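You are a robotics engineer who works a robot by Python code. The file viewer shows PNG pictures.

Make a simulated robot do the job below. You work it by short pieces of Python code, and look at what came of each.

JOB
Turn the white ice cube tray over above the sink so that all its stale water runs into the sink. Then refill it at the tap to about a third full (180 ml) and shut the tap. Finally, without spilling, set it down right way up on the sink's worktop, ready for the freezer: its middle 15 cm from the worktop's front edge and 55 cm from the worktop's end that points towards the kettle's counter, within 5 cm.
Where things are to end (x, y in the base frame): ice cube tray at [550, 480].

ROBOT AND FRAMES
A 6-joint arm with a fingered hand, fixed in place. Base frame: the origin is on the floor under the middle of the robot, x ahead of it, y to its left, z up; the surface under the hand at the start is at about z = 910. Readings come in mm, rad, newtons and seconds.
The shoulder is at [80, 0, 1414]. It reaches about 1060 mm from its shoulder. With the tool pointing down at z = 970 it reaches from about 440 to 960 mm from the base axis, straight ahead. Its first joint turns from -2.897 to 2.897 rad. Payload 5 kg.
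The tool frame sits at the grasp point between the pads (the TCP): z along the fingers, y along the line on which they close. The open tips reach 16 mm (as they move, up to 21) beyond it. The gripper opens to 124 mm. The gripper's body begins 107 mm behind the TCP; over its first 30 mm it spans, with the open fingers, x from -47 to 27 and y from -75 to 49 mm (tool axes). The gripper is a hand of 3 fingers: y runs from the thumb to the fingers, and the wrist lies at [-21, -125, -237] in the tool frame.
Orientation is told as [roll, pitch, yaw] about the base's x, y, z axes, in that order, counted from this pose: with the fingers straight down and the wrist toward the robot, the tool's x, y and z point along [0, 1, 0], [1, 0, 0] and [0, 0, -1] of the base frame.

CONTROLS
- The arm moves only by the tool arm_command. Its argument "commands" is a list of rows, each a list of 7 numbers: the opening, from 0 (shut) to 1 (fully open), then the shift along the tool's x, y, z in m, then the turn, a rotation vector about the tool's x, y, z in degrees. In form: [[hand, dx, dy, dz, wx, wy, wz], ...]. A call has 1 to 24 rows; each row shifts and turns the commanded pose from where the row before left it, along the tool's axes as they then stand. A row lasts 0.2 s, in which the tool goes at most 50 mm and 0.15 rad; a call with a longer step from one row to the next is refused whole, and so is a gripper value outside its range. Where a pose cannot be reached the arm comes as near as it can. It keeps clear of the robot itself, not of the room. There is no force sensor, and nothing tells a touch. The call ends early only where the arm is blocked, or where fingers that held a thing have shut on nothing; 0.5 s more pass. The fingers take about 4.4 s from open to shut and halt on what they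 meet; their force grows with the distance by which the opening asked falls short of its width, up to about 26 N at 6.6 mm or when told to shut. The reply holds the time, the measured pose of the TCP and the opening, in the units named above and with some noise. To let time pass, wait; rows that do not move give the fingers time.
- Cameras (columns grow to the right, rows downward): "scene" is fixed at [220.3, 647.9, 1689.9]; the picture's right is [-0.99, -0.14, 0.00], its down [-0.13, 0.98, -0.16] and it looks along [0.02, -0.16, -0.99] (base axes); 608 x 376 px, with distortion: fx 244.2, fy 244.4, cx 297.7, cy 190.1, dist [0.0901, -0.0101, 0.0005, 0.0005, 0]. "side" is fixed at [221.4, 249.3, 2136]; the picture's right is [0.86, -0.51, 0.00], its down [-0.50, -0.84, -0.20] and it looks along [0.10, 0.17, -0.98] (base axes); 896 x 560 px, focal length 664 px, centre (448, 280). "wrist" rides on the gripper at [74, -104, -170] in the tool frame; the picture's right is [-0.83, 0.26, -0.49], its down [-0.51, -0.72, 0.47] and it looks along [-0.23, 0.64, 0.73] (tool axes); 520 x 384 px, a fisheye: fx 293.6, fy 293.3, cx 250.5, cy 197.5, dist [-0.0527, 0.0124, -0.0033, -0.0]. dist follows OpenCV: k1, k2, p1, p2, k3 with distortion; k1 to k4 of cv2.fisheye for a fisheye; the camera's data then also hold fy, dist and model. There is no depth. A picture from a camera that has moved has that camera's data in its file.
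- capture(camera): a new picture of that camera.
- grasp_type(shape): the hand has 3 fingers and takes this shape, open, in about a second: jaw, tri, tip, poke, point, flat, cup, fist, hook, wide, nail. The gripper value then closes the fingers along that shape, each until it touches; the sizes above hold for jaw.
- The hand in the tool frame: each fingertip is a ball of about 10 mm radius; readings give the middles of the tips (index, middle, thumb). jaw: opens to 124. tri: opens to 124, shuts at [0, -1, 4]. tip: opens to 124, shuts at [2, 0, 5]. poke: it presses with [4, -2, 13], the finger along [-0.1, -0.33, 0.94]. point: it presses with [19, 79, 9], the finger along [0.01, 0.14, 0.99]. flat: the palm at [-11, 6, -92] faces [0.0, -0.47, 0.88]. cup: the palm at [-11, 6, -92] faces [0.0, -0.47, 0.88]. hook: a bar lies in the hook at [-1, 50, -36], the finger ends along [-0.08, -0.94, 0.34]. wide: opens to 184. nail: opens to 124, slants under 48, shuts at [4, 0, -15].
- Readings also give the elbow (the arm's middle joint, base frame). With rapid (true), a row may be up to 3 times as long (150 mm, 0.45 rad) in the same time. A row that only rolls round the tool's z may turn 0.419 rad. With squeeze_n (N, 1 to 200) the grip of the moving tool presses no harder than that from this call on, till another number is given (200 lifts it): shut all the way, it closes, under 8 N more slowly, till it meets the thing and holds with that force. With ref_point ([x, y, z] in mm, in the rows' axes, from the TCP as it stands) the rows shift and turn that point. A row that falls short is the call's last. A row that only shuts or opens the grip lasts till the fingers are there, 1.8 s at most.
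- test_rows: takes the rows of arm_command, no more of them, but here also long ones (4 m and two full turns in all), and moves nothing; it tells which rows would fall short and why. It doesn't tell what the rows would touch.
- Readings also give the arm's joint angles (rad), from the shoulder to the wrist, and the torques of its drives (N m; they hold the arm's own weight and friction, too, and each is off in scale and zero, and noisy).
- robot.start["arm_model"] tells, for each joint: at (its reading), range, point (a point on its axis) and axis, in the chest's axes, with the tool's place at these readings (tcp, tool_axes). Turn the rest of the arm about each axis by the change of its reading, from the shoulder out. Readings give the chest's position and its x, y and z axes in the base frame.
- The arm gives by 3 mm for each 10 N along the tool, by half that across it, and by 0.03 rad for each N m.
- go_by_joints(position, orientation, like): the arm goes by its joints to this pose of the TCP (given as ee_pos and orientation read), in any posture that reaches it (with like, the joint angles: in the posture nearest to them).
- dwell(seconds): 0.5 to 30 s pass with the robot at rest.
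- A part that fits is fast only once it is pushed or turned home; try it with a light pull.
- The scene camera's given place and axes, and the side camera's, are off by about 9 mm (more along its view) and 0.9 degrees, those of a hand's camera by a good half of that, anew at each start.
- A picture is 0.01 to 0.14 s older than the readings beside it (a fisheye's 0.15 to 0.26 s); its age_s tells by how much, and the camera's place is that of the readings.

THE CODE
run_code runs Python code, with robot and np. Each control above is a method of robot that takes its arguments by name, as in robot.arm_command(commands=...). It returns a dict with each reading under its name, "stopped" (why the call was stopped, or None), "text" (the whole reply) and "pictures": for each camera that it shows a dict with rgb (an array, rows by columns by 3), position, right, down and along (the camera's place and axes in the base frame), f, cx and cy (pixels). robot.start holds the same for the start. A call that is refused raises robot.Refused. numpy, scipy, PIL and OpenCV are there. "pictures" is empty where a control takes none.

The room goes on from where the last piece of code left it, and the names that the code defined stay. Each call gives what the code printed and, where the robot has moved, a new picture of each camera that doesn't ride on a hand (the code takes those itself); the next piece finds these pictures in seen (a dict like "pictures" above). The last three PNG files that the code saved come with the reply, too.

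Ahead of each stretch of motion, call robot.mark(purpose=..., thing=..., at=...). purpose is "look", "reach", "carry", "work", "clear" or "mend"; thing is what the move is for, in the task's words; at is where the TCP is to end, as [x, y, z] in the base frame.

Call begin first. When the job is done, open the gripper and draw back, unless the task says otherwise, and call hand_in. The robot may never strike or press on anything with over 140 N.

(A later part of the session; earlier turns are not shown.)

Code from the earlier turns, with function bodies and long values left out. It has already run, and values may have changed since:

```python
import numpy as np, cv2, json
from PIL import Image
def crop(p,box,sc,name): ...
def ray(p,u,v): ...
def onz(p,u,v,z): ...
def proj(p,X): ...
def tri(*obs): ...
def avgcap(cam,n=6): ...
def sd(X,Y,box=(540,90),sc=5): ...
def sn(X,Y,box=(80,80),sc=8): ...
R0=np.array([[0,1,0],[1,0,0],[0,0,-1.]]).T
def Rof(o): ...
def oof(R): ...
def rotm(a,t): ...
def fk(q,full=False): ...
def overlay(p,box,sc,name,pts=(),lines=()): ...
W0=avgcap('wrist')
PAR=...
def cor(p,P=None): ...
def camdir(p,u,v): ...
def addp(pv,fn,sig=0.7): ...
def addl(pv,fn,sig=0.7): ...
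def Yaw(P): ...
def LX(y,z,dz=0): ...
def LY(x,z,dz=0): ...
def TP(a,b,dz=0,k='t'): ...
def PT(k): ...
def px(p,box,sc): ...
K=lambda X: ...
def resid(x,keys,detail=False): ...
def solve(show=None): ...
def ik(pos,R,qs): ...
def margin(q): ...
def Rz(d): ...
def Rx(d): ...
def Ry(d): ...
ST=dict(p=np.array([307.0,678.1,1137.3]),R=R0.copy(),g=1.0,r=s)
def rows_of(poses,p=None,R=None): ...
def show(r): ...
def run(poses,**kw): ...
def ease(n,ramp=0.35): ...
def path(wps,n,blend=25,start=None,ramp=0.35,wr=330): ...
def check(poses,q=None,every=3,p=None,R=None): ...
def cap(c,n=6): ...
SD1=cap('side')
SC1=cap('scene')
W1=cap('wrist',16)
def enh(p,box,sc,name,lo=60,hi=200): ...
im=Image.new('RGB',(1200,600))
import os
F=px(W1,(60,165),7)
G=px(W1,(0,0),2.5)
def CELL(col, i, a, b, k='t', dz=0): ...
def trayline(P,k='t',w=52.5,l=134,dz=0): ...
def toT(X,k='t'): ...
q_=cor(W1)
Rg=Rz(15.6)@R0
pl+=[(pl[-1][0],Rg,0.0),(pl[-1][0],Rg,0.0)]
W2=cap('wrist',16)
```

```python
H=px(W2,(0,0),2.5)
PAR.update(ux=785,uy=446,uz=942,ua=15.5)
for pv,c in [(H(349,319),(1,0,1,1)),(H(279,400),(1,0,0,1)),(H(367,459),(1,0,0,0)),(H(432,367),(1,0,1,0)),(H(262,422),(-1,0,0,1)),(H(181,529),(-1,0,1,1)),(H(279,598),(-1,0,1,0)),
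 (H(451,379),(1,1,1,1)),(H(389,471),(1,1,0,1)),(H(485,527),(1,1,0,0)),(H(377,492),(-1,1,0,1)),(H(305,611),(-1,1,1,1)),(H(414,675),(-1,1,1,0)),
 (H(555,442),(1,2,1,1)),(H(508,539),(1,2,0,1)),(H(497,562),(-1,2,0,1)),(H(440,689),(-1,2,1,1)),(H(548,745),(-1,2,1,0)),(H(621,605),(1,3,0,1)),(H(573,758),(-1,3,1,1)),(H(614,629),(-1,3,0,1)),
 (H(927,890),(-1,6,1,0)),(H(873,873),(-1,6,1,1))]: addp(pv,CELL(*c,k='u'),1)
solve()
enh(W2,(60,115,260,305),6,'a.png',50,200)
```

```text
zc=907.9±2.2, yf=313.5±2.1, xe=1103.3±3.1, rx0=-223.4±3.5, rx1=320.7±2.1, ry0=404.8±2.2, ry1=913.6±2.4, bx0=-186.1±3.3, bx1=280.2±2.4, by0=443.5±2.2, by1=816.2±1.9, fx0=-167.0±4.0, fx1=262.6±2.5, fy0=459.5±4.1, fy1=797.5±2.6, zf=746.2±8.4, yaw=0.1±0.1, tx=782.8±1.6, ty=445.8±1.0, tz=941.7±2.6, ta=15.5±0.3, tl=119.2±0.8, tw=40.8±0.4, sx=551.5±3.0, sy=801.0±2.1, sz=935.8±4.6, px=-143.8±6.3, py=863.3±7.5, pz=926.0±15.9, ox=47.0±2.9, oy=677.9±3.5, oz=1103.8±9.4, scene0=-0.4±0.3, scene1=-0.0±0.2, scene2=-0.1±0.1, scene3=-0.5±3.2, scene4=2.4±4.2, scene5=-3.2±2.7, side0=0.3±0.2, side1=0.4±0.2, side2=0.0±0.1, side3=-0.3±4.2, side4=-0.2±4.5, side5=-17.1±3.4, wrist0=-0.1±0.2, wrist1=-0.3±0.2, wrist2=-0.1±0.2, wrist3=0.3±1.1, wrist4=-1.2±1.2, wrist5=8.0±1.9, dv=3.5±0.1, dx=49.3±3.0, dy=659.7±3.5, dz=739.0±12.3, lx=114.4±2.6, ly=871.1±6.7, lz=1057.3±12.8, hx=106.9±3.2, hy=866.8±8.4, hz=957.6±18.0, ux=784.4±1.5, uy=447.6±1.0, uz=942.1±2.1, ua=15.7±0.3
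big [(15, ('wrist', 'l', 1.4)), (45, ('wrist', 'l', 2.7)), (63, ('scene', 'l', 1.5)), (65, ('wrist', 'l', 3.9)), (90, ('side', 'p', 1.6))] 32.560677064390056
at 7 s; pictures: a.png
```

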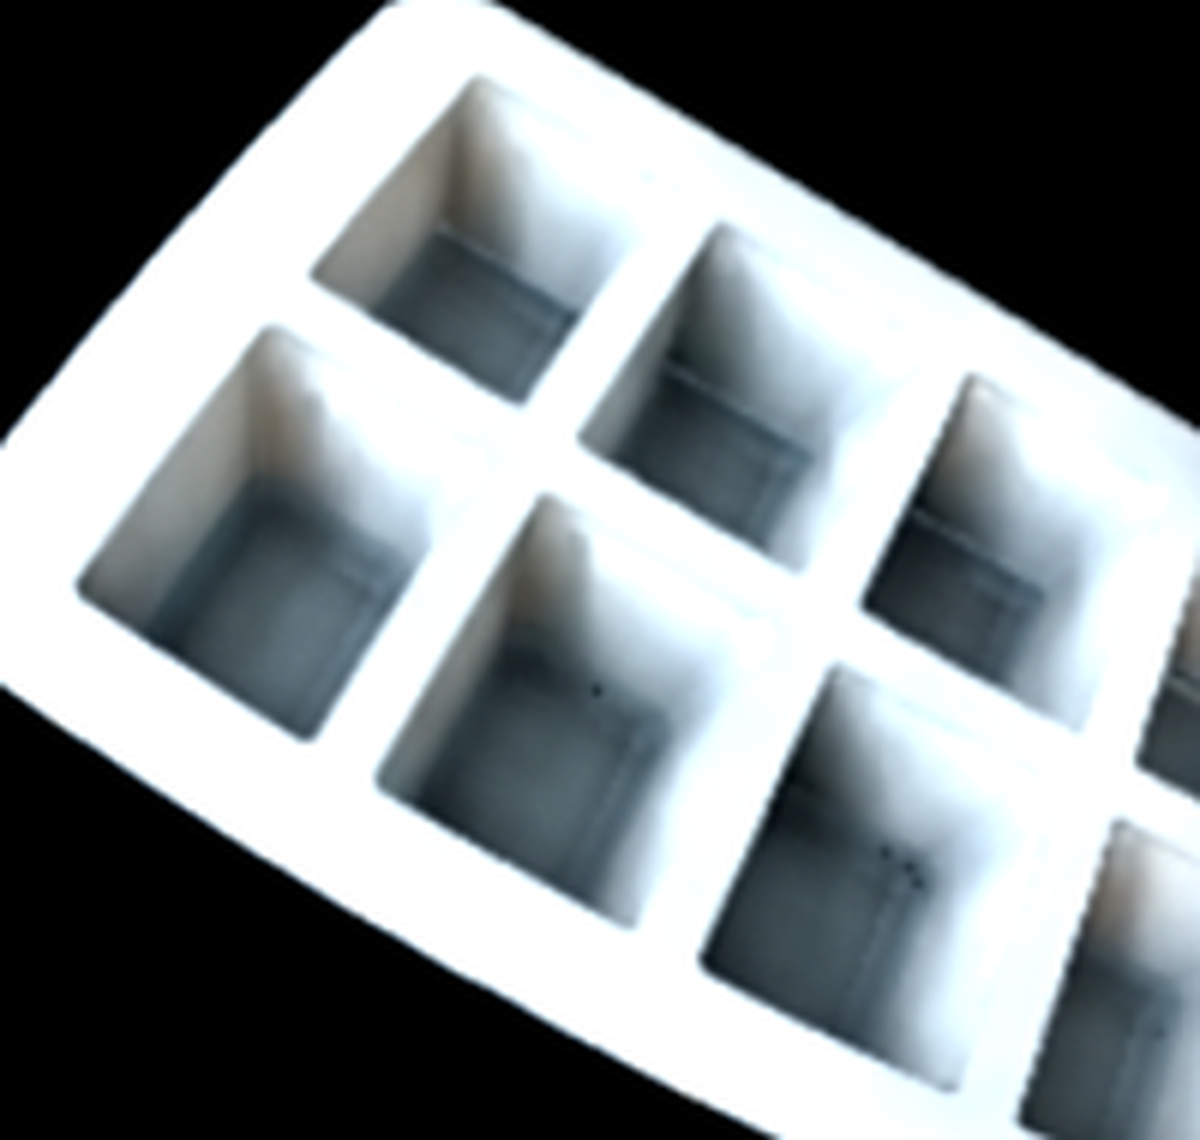

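```python
print(robot.test_rows(commands=[[0,0,0,0,0,0,0]]).keys())
def neck(zc_=1195):
    a=np.linspace(0,np.pi,25)
    return np.vstack([np.linspace([47,867,910],[47,867,zc_],25),np.c_[np.full(25,47),772.5+94.5*np.cos(a),zc_+94.5*np.sin(a)],np.linspace([47,678,zc_],[47,678,1095],10)])
overlay(cor(SD1),(120,100,280,260),5,'a.png',lines=[neck(1165),neck(1195)])
overlay(cor(SC1),(290,230,450,376),5,'b.png',lines=[neck(1165),neck(1195)])
NECK=neck(1180)
HS=[((8,62,5),11),((-16,62,5),11),((0,-62,4),11),((8,77,-25),14),((-16,77,-25),14),((8,66,-60),16),((-16,66,-60),16),((-4,48,-88),32),((-10,10,-115),38),((-12,-35,-140),42),((-21,-83,-181),46),((-21,-125,-237),55),((78,-112,-180),26),((35,-100,-180),18),((0,-69,-28),14),((5,-52,-80),24)]
def spheres(q,tray=True):
    t,R,pts,axs=fk(q,True);S=[(t+R@np.array(c),r,'hand%d'%i) for i,(c,r) in enumerate(HS)]
    for u in np.linspace(0,1,9): S.append((pts[1]+u*(pts[3]-pts[1]),58,'upper'))
    a=pts[4]-axs[4]*90
    for u in np.linspace(0,1,14): S.append((a+u*(pts[5]-a),44,'fore'))
    if tray:
        for x in np.linspace(-129,129,9):
            for y in (-47,0,47):
                for z in (-5,19): S.append((t+R@np.array([x+3,y,z]),5,'tray'))
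    return S
def dist_env(X):
    P=PAR;d={}
    d['neck']=np.linalg.norm(NECK-X,axis=1).min()-14
    zc=P['zc']+3
    if X[1]<P['yf']: d['counter']=np.hypot(P['yf']-X[1],max(0,X[2]-zc))
    else:
        u=np.clip((zc-X[2])/(zc-P['zf']),0,1)
        ins=min(X[0]-P['bx0'],P['bx1']-X[0],X[1]-P['by0'],P['by1']-X[1])-18*u
        if ins<=0: d['counter']=max(X[2]-zc,ins)
        else: d['counter']=min(np.hypot(ins,max(0,X[2]-zc)),X[2]-P['zf'])
    d['wall']=935-X[1]
    return d
def clear(poses,q=None,tray=True):
    q=np.array(ST['r']['joint angles']) if q is None else q;best={}
    for i,(P_,R_,g) in enumerate(poses):
        q,e=ik(P_,R_,q)
        for X,r_,nm in spheres(q,tray):
            for k,v in dist_env(X).items():
                key=(k,nm.rstrip('0123456789'))
                if key not in best or v-r_<best[key][0]: best[key]=(round(float(v-r_)),i,nm)
    print({k:v for k,v in best.items() if v[0]<80})
YW=95
Rs=Rz(YW)@R0
def Rflip(th): return Rz(YW-90)@Ry(th)@Rz(90)@R0
carry=path([([783,446,1005],Rg,0),([430,520,1015],Rz(58)@R0,0),([60,548,1005],Rs,0)],24,blend=30,ramp=0.25)
qa=check(carry);clear(carry)
f1=path([([65,548,1005],Rflip(45),0),([80,548,1040],Rflip(90),0)],18,start=carry[-1])
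qb=check(f1,qa,p=carry[-1][0],R=carry[-1][1]);clear(f1,qa)
f2=path([([90,548,1140],Rflip(118),0),([100,548,1215],Rflip(145),0),([110,548,1245],Rflip(168),0)],14,start=f1[-1])
qc=check(f2,qb,p=f1[-1][0],R=f1[-1][1]);clear(f2,qb)
dn=path([([55,620,880],Rz(92)@R0,0),([47,675,810],Rz(90)@R0,0),([47,675,768],Rz(90)@R0,0)],14,start=carry[-1])
check(dn,qa,p=carry[-1][0],R=carry[-1][1]);clear(dn,qa)
```

```text
dict_keys(['stopped', 'text', 'every row is in reach', 'fingertips at the last pose, as now bent (base frame)', 'pictures'])
max step mm 40.5 deg 4.6
0 [783. 446. 938.] q [-0.59  0.85  0.85 -0.21 -1.08  0.36] m 0.81 e 1e-07 dq 0.02 elb [ 361.  187. 1169.] fa [ 462.  254. 1144.] wr [ 669.  392. 1176.]
3 [ 755.  452. 1004.] q [-0.61  0.8   1.11 -0.17 -1.29  0.27] m 0.72 e 4e-08 dq 0.14 elb [ 348.  186. 1155.] fa [ 450.  257. 1157.] wr [ 644.  391. 1241.]
6 [ 645.  475. 1009.] q [-0.69  0.62  1.47 -0.08 -1.45  0.11] m 0.56 e 5e-09 dq 0.11 elb [ 290.  174. 1098.] fa [ 383.  252. 1122.] wr [ 551.  390. 1246.]
9 [ 531.  499. 1012.] q [-0.8   0.48  1.72 -0.   -1.56  0.  ] m 0.45 e 1e-05 dq 0.07 elb [ 237.  163. 1065.] fa [ 319.  249. 1102.] wr [ 460.  394. 1250.]
12 [ 416.  520. 1014.] q [-0.94  0.38  1.9   0.05 -1.63 -0.07] m 0.37 e 9e-06 dq 0.05 elb [ 192.  154. 1043.] fa [ 259.  248. 1090.] wr [ 371.  402. 1252.]
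15 [ 295.  530. 1011.] q [-1.12  0.28  2.04  0.08 -1.68 -0.09] m 0.33 e 2e-09 dq 0.06 elb [ 147.  139. 1027.] fa [ 196.  240. 1078.] wr [ 276.  405. 1249.]
18 [ 174.  539. 1008.] q [-1.33  0.23  2.11  0.08 -1.69 -0.09] m 0.31 e 8e-06 dq 0.07 elb [ 112.  129. 1019.] fa [ 139.  238. 1072.] wr [ 182.  413. 1246.]
21 [  81.  546. 1006.] q [-1.5   0.22  2.11  0.07 -1.69 -0.09] m 0.32 e 1e-06 dq 0.05 elb [  89.  130. 1018.] fa [  96.  242. 1071.] wr [ 108.  423. 1243.]
23 [  60.  548. 1005.] q [-1.54  0.22  2.1   0.07 -1.69 -0.08] m 0.32 e 1e-08 dq 0.01 elb [  84.  131. 1019.] fa [  87.  244. 1071.] wr [  92.  426. 1242.]
{('neck', 'hand'): (37, 23, 'hand7'), ('counter', 'hand'): (11, 0, 'hand0'), ('counter', 'tray'): (3, 0, 'tray')}
max step mm 5.6 deg 6.7
0 [  60.  548. 1005.] q [-1.53  0.23  2.1   0.09 -1.69 -0.08] m 0.32 e 1e-08 dq 0.02 elb [  85.  131. 1019.] fa [  89.  244. 1070.] wr [  96.  426. 1242.]
3 [  61.  548. 1005.] q [-1.42  0.23  2.07  0.31 -1.68 -0.03] m 0.33 e 7e-06 dq 0.10 elb [  99.  131. 1019.] fa [ 116.  244. 1067.] wr [ 144.  430. 1232.]
6 [  64.  548. 1005.] q [-1.27  0.23  1.95  0.67 -1.63  0.03] m 0.38 e 2e-09 dq 0.12 elb [ 120.  126. 1019.] fa [ 155.  240. 1053.] wr [ 217.  436. 1196.]
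9 [  67.  548. 1010.] q [-1.15  0.23  1.78  1.   -1.58  0.06] m 0.43 e 2e-09 dq 0.11 elb [ 135.  122. 1019.] fa [ 185.  234. 1034.] wr [ 278.  441. 1140.]
12 [  74.  548. 1026.] q [-1.08  0.24  1.6   1.3  -1.55  0.09] m 0.46 e 8e-06 dq 0.10 elb [ 145.  121. 1021.] fa [ 203.  231. 1014.] wr [ 316.  444. 1080.]
15 [  79.  548. 1037.] q [-1.06  0.24  1.46  1.52 -1.53  0.1 ] m 0.48 e 9e-07 dq 0.06 elb [ 147.  121. 1021.] fa [207. 228. 997.] wr [ 327.  444. 1030.]
17 [  80.  548. 1040.] q [-1.06  0.24  1.43  1.57 -1.52  0.1 ] m 0.49 e 4e-09 dq 0.01 elb [ 147.  121. 1021.] fa [206. 227. 993.] wr [ 327.  444. 1019.]
{('neck', 'hand'): (37, 0, 'hand7'), ('counter', 'hand'): (53, 17, 'hand11'), ('counter', 'fore'): (48, 17, 'fore'), ('neck', 'tray'): (66, 12, 'tray'), ('counter', 'tray'): (51, 16, 'tray')}
max step mm 24.9 deg 7.8
0 [  80.  548. 1044.] q [-1.06  0.24  1.43  1.58 -1.52  0.11] m 0.49 e 4e-08 dq 0.02 elb [ 147.  121. 1021.] fa [206. 227. 993.] wr [ 327.  444. 1018.]
3 [  86.  548. 1096.] q [-1.08  0.23  1.43  1.78 -1.47  0.23] m 0.54 e 2e-09 dq 0.09 elb [ 143.  117. 1019.] fa [200. 224. 990.] wr [ 318.  443. 1011.]
6 [  93.  548. 1166.] q [-1.14  0.18  1.48  2.07 -1.32  0.39] m 0.69 e 5e-09 dq 0.10 elb [ 127.  102. 1013.] fa [176. 212. 983.] wr [ 280.  439. 1005.]
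9 [ 102.  548. 1221.] q [-1.27  0.1   1.57  2.4  -1.07  0.44] m 0.47 e 8e-09 dq 0.12 elb [ 104.   79. 1006.] fa [140. 195. 978.] wr [ 213.  432. 1005.]
12 [ 109.  548. 1243.] q [-1.4   0.06  1.64  2.7  -0.9   0.36] m 0.16 e 4e-06 dq 0.08 elb [  91.   62. 1002.] fa [112. 182. 977.] wr [ 154.  427. 1007.]
13 [ 110.  548. 1245.] q [-1.41  0.05  1.64  2.73 -0.88  0.35] m 0.13 e 1e-07 dq 0.03 elb [  90.   61. 1002.] fa [109. 181. 977.] wr [ 149.  426. 1008.]
{('neck', 'hand'): (44, 9, 'hand4'), ('counter', 'hand'): (38, 10, 'hand11'), ('counter', 'fore'): (35, 10, 'fore'), ('neck', 'tray'): (67, 1, 'tray'), ('counter', 'tray'): (51, 0, 'tray')}
max step mm 26.1 deg 0.6
0 [  60.  550. 1001.] q [-1.54  0.22  2.09  0.07 -1.67 -0.08] m 0.33 e 1e-08 dq 0.01 elb [  84.  131. 1018.] fa [  87.  244. 1069.] wr [  92.  428. 1239.]
3 [ 58. 577. 955.] q [-1.55  0.22  1.95  0.05 -1.53 -0.07] m 0.48 e 2e-06 dq 0.06 elb [  82.  128. 1017.] fa [  84.  247. 1051.] wr [  88.  454. 1192.]
6 [ 55. 617. 888.] q [-1.57  0.24  1.72  0.02 -1.32 -0.04] m 0.69 e 3e-06 dq 0.08 elb [  80.  138. 1021.] fa [  81.  262. 1029.] wr [  81.  493. 1125.]
9 [ 49. 661. 824.] q [-1.59  0.32  1.44 -0.   -1.11  0.01] m 0.90 e 5e-06 dq 0.10 elb [  77.  168. 1033.] fa [  75.  291. 1015.] wr [  71.  537. 1062.]
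12 [ 47. 675. 772.] q [-1.59  0.35  1.24 -0.02 -0.95  0.03] m 1.05 e 5e-07 dq 0.04 elb [  76.  181. 1039.] fa [  74.  300. 1003.] wr [  68.  550. 1010.]
13 [ 47. 675. 768.] q [-1.59  0.36  1.23 -0.02 -0.94  0.03] m 1.07 e 4e-08 dq 0.01 elb [  76.  182. 1039.] fa [  74.  300. 1001.] wr [  68.  550. 1006.]
{('neck', 'hand'): (27, 2, 'hand7'), ('counter', 'hand'): (6, 13, 'hand1'), ('counter', 'fore'): (47, 13, 'fore'), ('counter', 'tray'): (-2, 13, 'tray')}
at 7 s; pictures: scene, side, a.png, b.png
```

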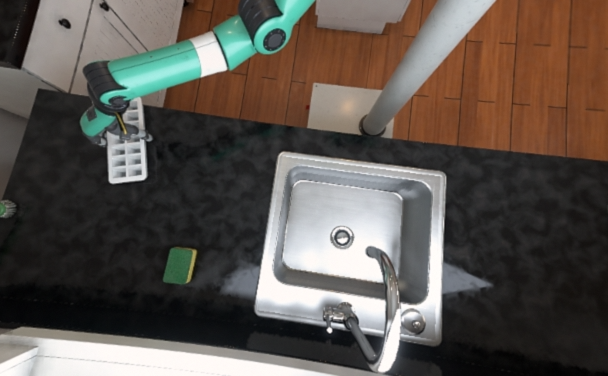

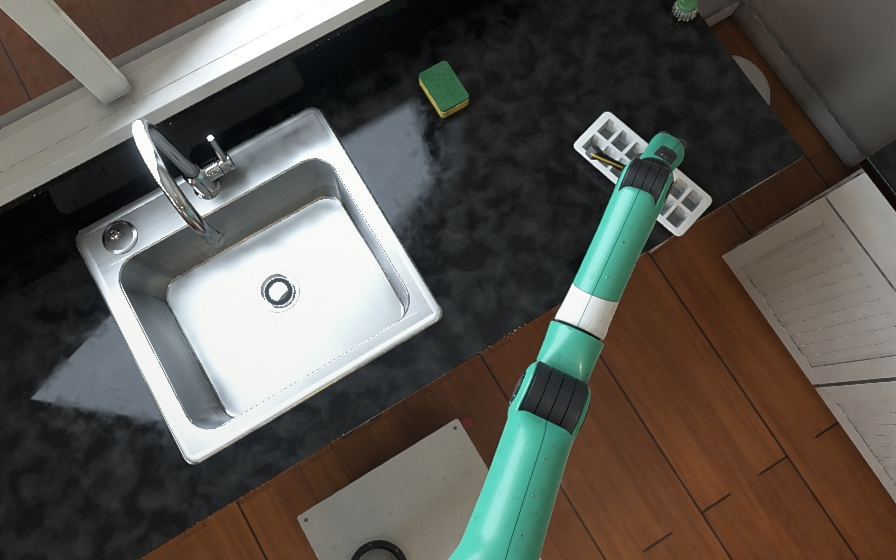

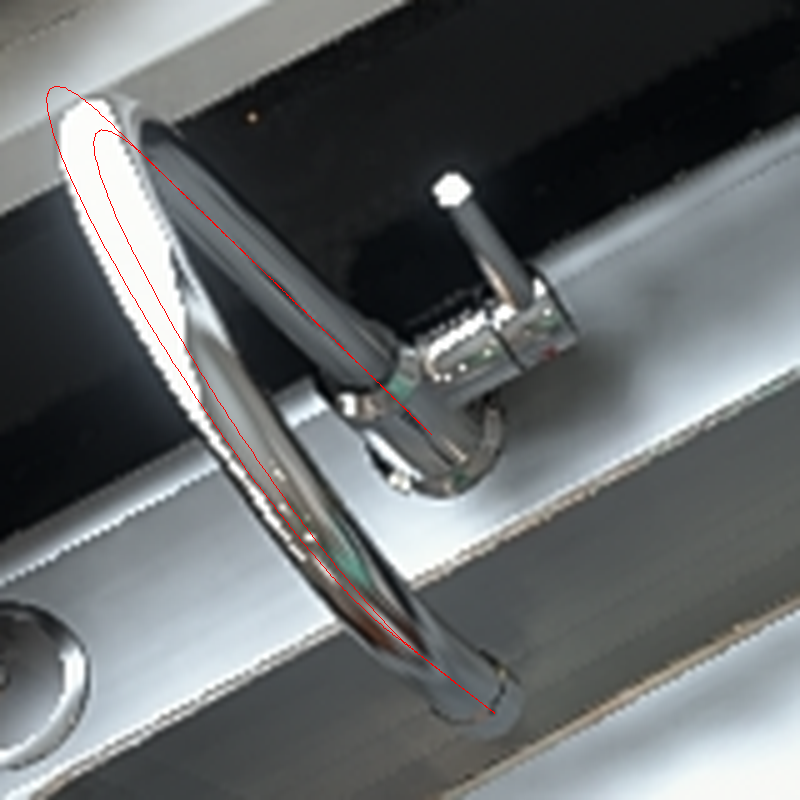

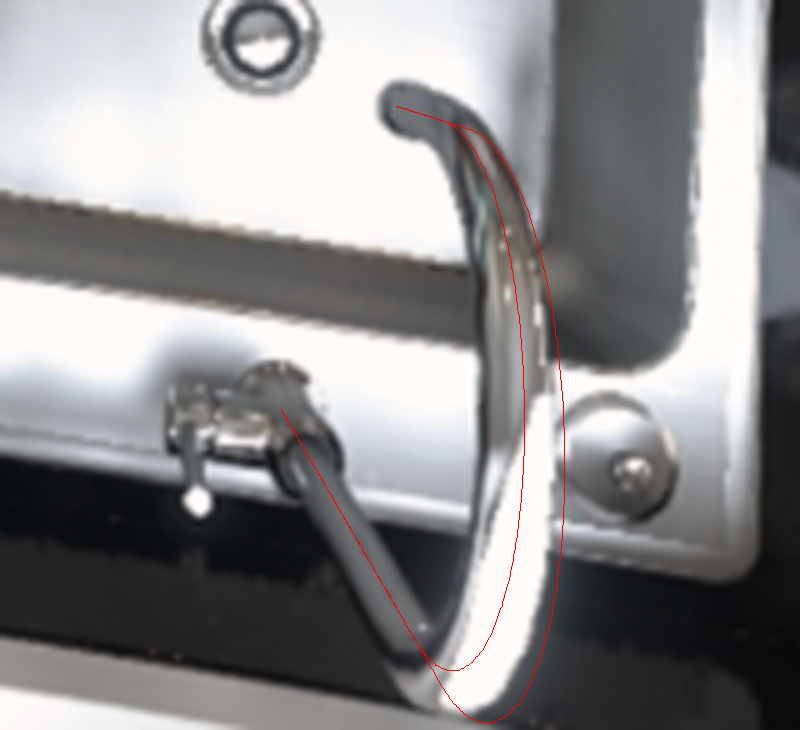

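```python
robot.mark(purpose='carry',thing='white ice cube tray',at=[60,548,1005])
r=run(path([([783,446,985],Rg,0)],6,blend=0))
W3=cap('wrist',16)
crop(W3,(0,0,520,384),2.5,'a.png')
```

```text
{'time': 9.0, 'stopped': None, 'ee_pos': [782.0, 446.7, 983.4], 'orientation': [0.001, -0.004, 0.272], 'width': 95.1, 'fingertips': [[7.8, 57.8, 5.3], [-16.2, 56.0, 5.1], [-0.2, -57.1, 3.9]], 'joint angles': [-0.588, 0.857, 0.0, 0.953, -0.201, -1.194, 0.33], 'joint torques': [-1.14, 31.73, -0.32, 16.31, -0.38, 1.47, 0.17], 'elbow': [366.3, 189.1, 1172.2]}
err [-1.   0.7 -1.6] [ 0.12 -0.21 -0.02]
at 9 s; pictures: scene, side, a.png
```

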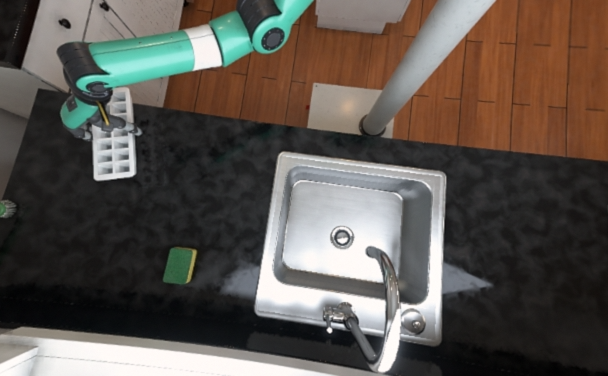

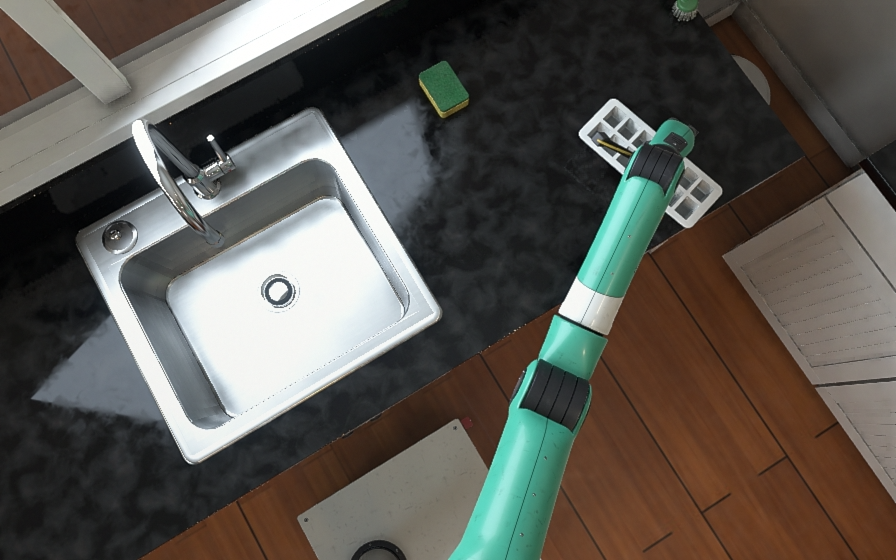

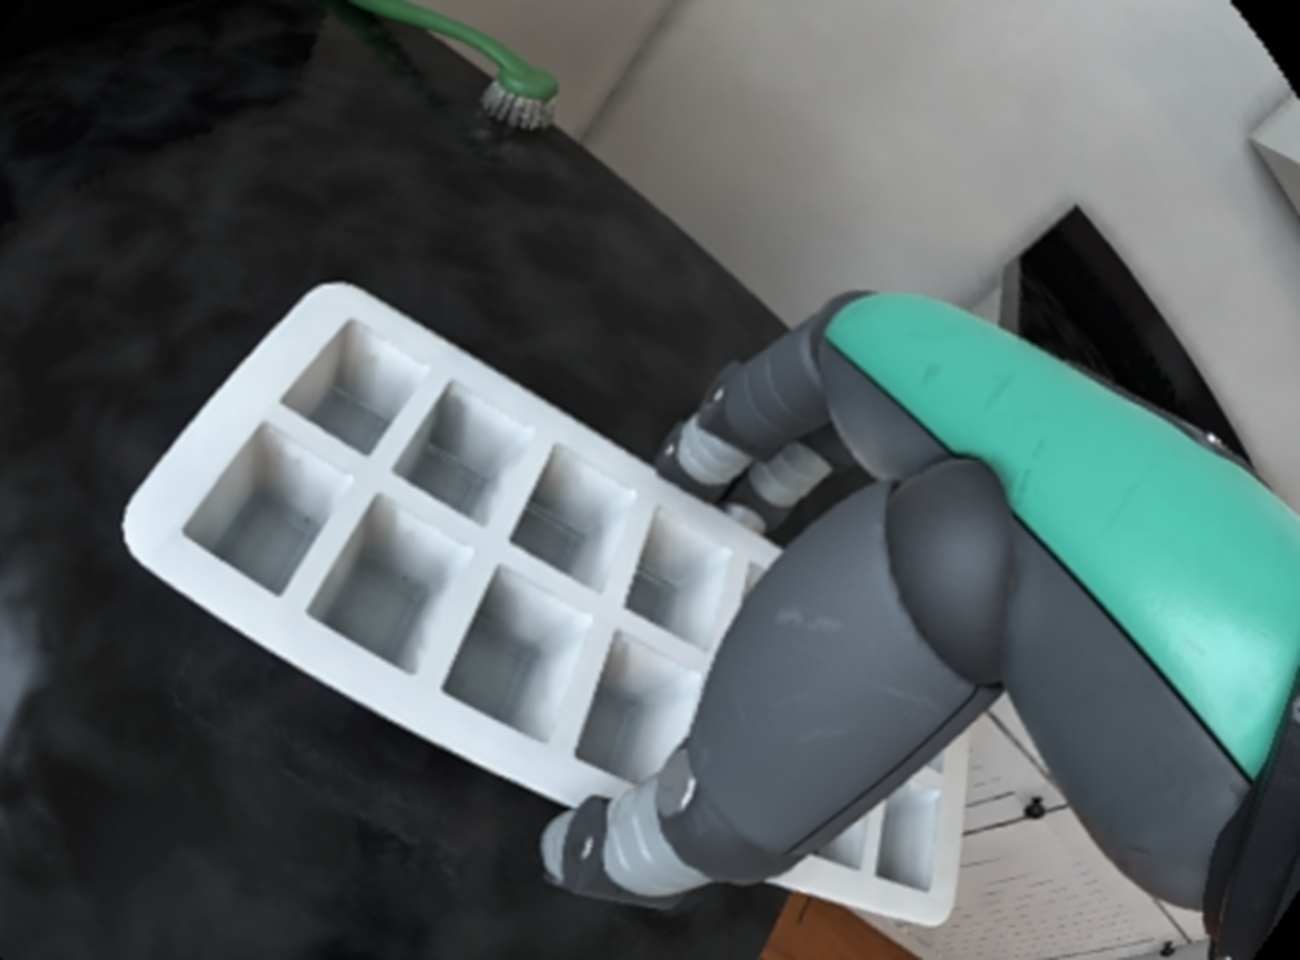

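```python
carry=path([([430,520,1005],Rz(56)@R0,0),([60,548,1005],Rs,0)],24,blend=60,ramp=0.33)
check(carry,every=30);clear(carry)
r=run(carry)
W4=cap('wrist',16);SD4=cap('side');SC4=cap('scene')
crop(W4,(0,0,520,384),2.5,'a.png')
crop(W4,(220,0,380,160),7,'b.png')
```

```text
max step mm 40.5 deg 4.4
0 [779. 447. 985.] q [-0.59  0.85  0.97 -0.2  -1.21  0.32] m 0.80 e 9e-08 dq 0.02 elb [ 361.  188. 1170.] fa [ 464.  257. 1161.] wr [ 665.  392. 1223.]
23 [  60.  548. 1005.] q [-1.54  0.22  2.1   0.07 -1.69 -0.08] m 0.32 e 8e-09 dq 0.01 elb [  84.  131. 1019.] fa [  87.  244. 1071.] wr [  92.  426. 1242.]
{('neck', 'hand'): (37, 23, 'hand7'), ('counter', 'hand'): (58, 0, 'hand0'), ('counter', 'tray'): (50, 0, 'tray')}
{'time': 14.2, 'stopped': None, 'ee_pos': [58.5, 547.6, 1004.8], 'orientation': [0.002, -0.004, 1.655], 'width': 95.0, 'fingertips': [[7.8, 57.8, 5.3], [-16.2, 56.0, 5.1], [-0.2, -57.1, 3.9]], 'joint angles': [-1.543, 0.222, 0.0, 2.107, 0.07, -1.682, -0.08], 'joint torques': [-1.04, 17.0, -0.03, 14.14, 0.27, 1.64, 0.13], 'elbow': [83.4, 128.1, 1015.1]}
err [-1.5 -0.4 -0.2] [ 0.22  0.13 -0.18]
at 16 s; pictures: scene, side, a.png, b.png
```

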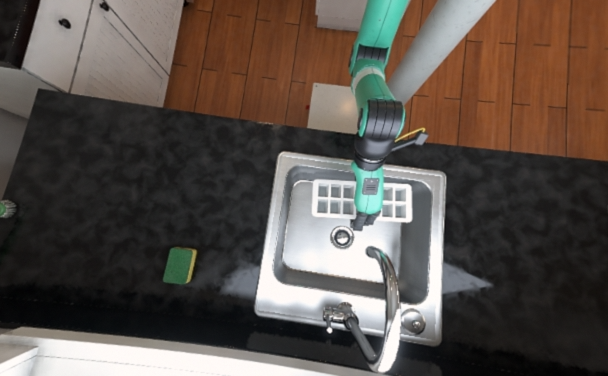

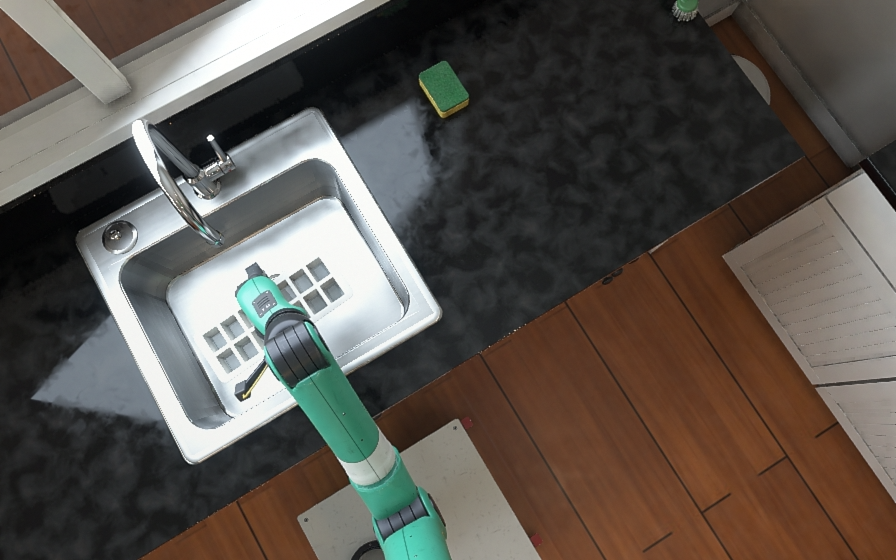

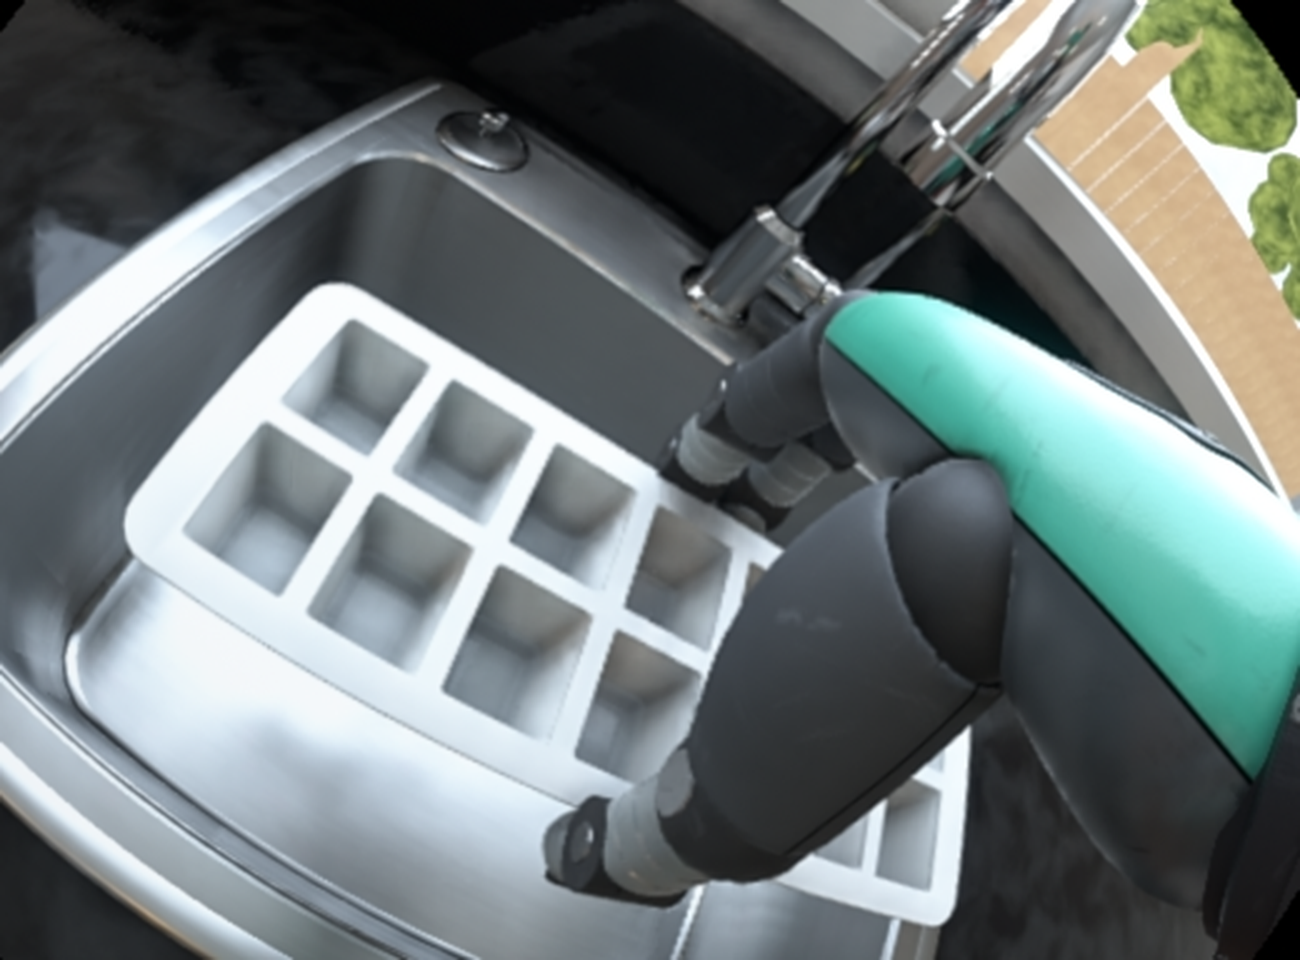

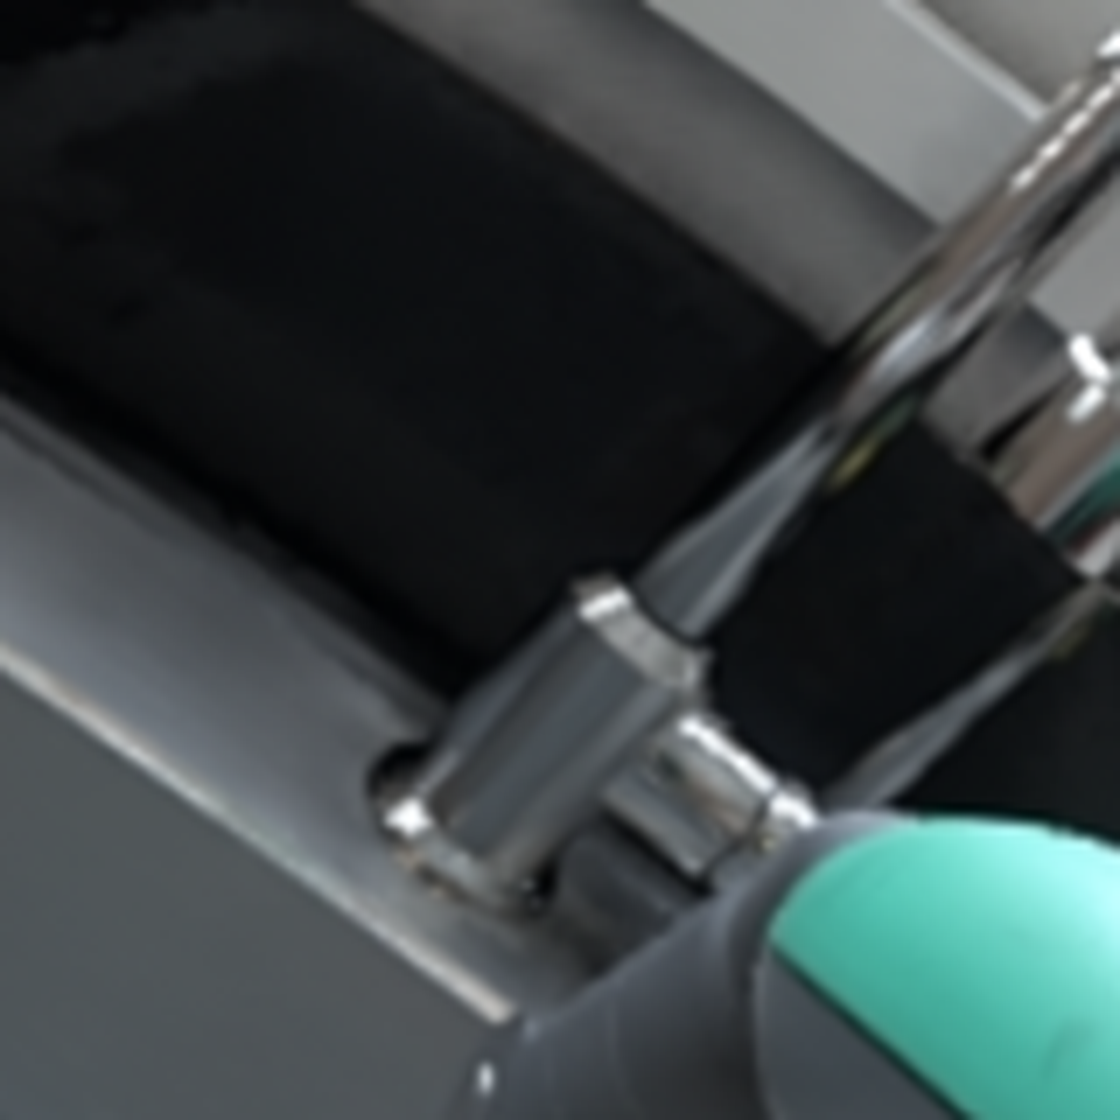

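```python
f1=path([([55,550,1000],Rflip(45),0),([80,550,1040],Rflip(90),0)],20)
f2=path([([90,548,1143],Rflip(118),0),([100,548,1218],Rflip(145),0),([110,548,1248],Rflip(169),0)],14,start=f1[-1])
print(robot.test_rows(commands=rows_of(f1[1::2]+f2))['text'])
robot.mark(purpose='work',thing='white ice cube tray',at=[110,548,1248])
r=run(f1)
W5=cap('wrist',4)
crop(W5,(0,0,520,384),2.5,'a.png')
```

```text
every row is in reach
fingertips at the last pose, as now bent (base frame): [[112.0, 606.0, 1254.0], [89.0, 602.0, 1249.0], [114.0, 491.0, 1251.0]]
{'time': 20.6, 'stopped': None, 'ee_pos': [80.3, 549.2, 1037.8], 'orientation': [1.572, 0.001, 1.657], 'width': 93.3, 'fingertips': [[7.8, 57.8, 5.3], [-15.0, 56.3, 4.4], [0.5, -57.1, 2.7]], 'joint angles': [-1.063, 0.246, 0.0, 1.421, 1.567, -1.518, 0.098], 'joint torques': [-0.92, 18.34, -0.18, 14.42, 2.47, 0.0, -0.07], 'elbow': [148.0, 122.6, 1020.7]}
err [ 0.3 -0.8 -2.2] [-0.06  0.06 -0.06]
at 21 s; pictures: scene, side, a.png
```

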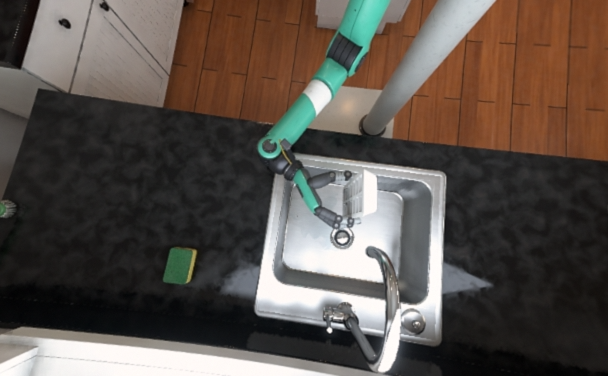

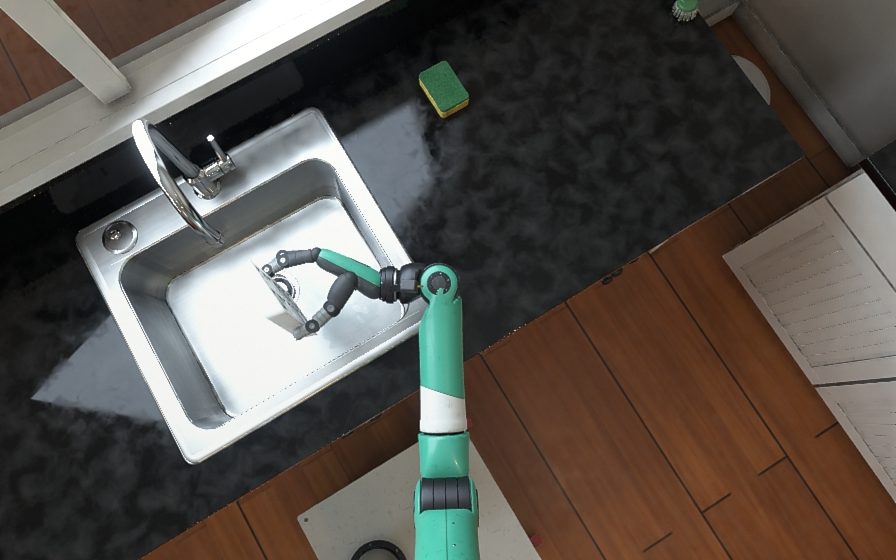

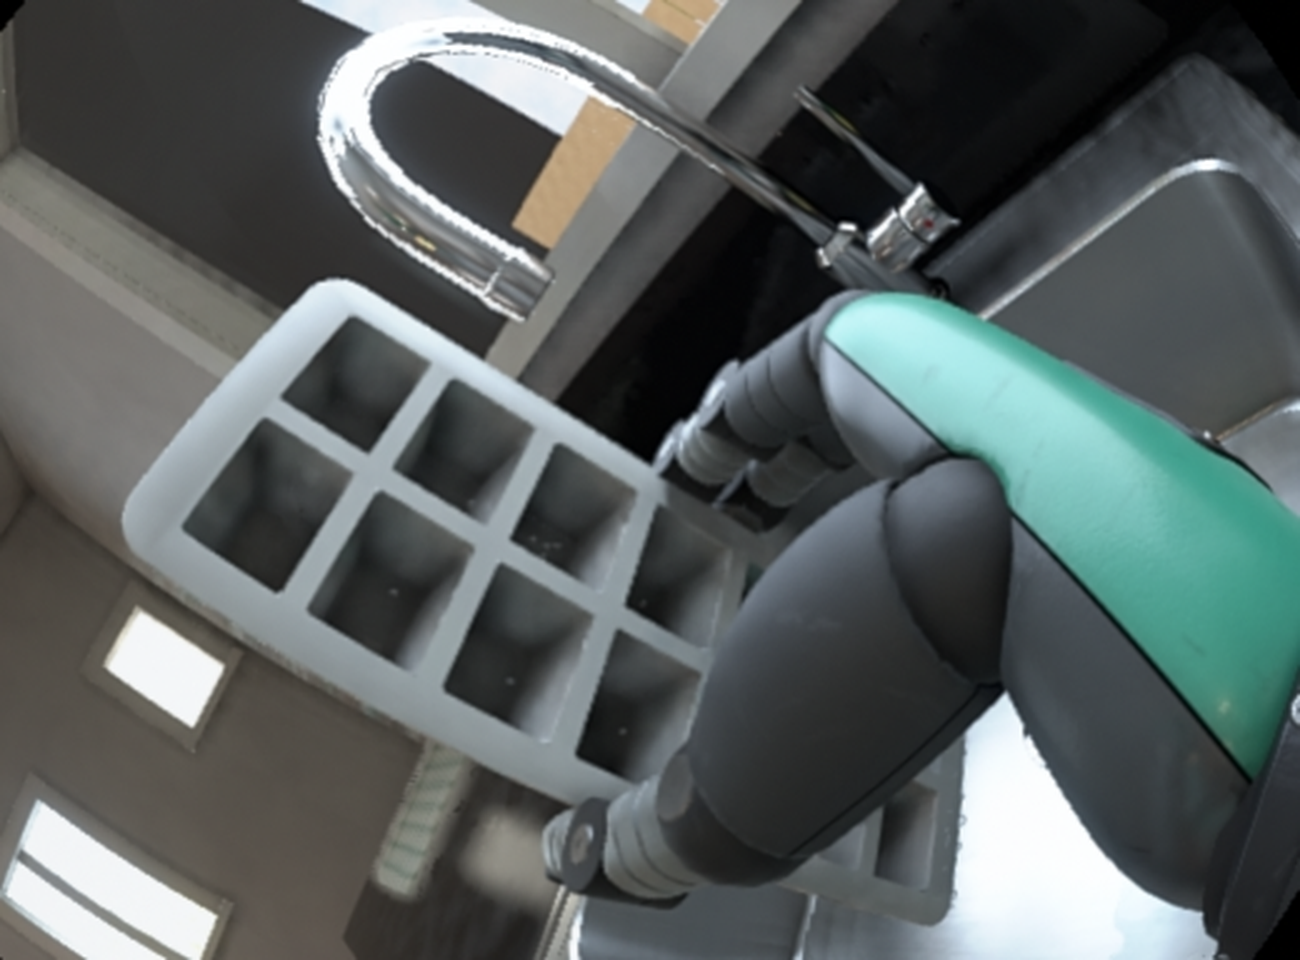

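```python
W5=cap('wrist',12)
r=run(f2)
r=robot.dwell(seconds=2.0);show(r);ST['r']=r
W6=cap('wrist',4);SD6=cap('side');SC6=cap('scene')
crop(W6,(0,0,520,384),2,'a.png')
crop(W5,(300,20,410,130),9,'b.png')
```

```text
{'time': 23.6, 'stopped': None, 'ee_pos': [110.9, 549.3, 1246.8], 'orientation': [2.947, 0.001, 1.658], 'width': 93.2, 'fingertips': [[7.8, 57.8, 5.3], [-15.0, 56.3, 4.4], [0.5, -57.1, 2.7]], 'joint angles': [-1.415, 0.052, 0.0, 1.651, 2.745, -0.869, 0.347], 'joint torques': [-0.83, 14.42, -0.3, 16.55, 0.45, -1.42, -0.16], 'elbow': [90.0, 62.8, 1000.5]}
err [ 0.9  1.3 -1.2] [-0.04 -0.15 -0.  ]
{'time': 25.6, 'stopped': None, 'ee_pos': [109.7, 548.6, 1246.9], 'orientation': [2.945, 0.001, 1.66], 'width': 93.2, 'fingertips': [[7.8, 57.8, 5.3], [-15.0, 56.3, 4.4], [0.5, -57.1, 2.7]], 'joint angles': [-1.415, 0.052, 0.0, 1.651, 2.744, -0.867, 0.347], 'joint torques': [-0.9, 13.93, -0.1, 15.98, 0.47, -1.46, -0.14], 'elbow': [90.0, 62.8, 1000.5]}
at 26 s; pictures: scene, side, a.png, b.png
```

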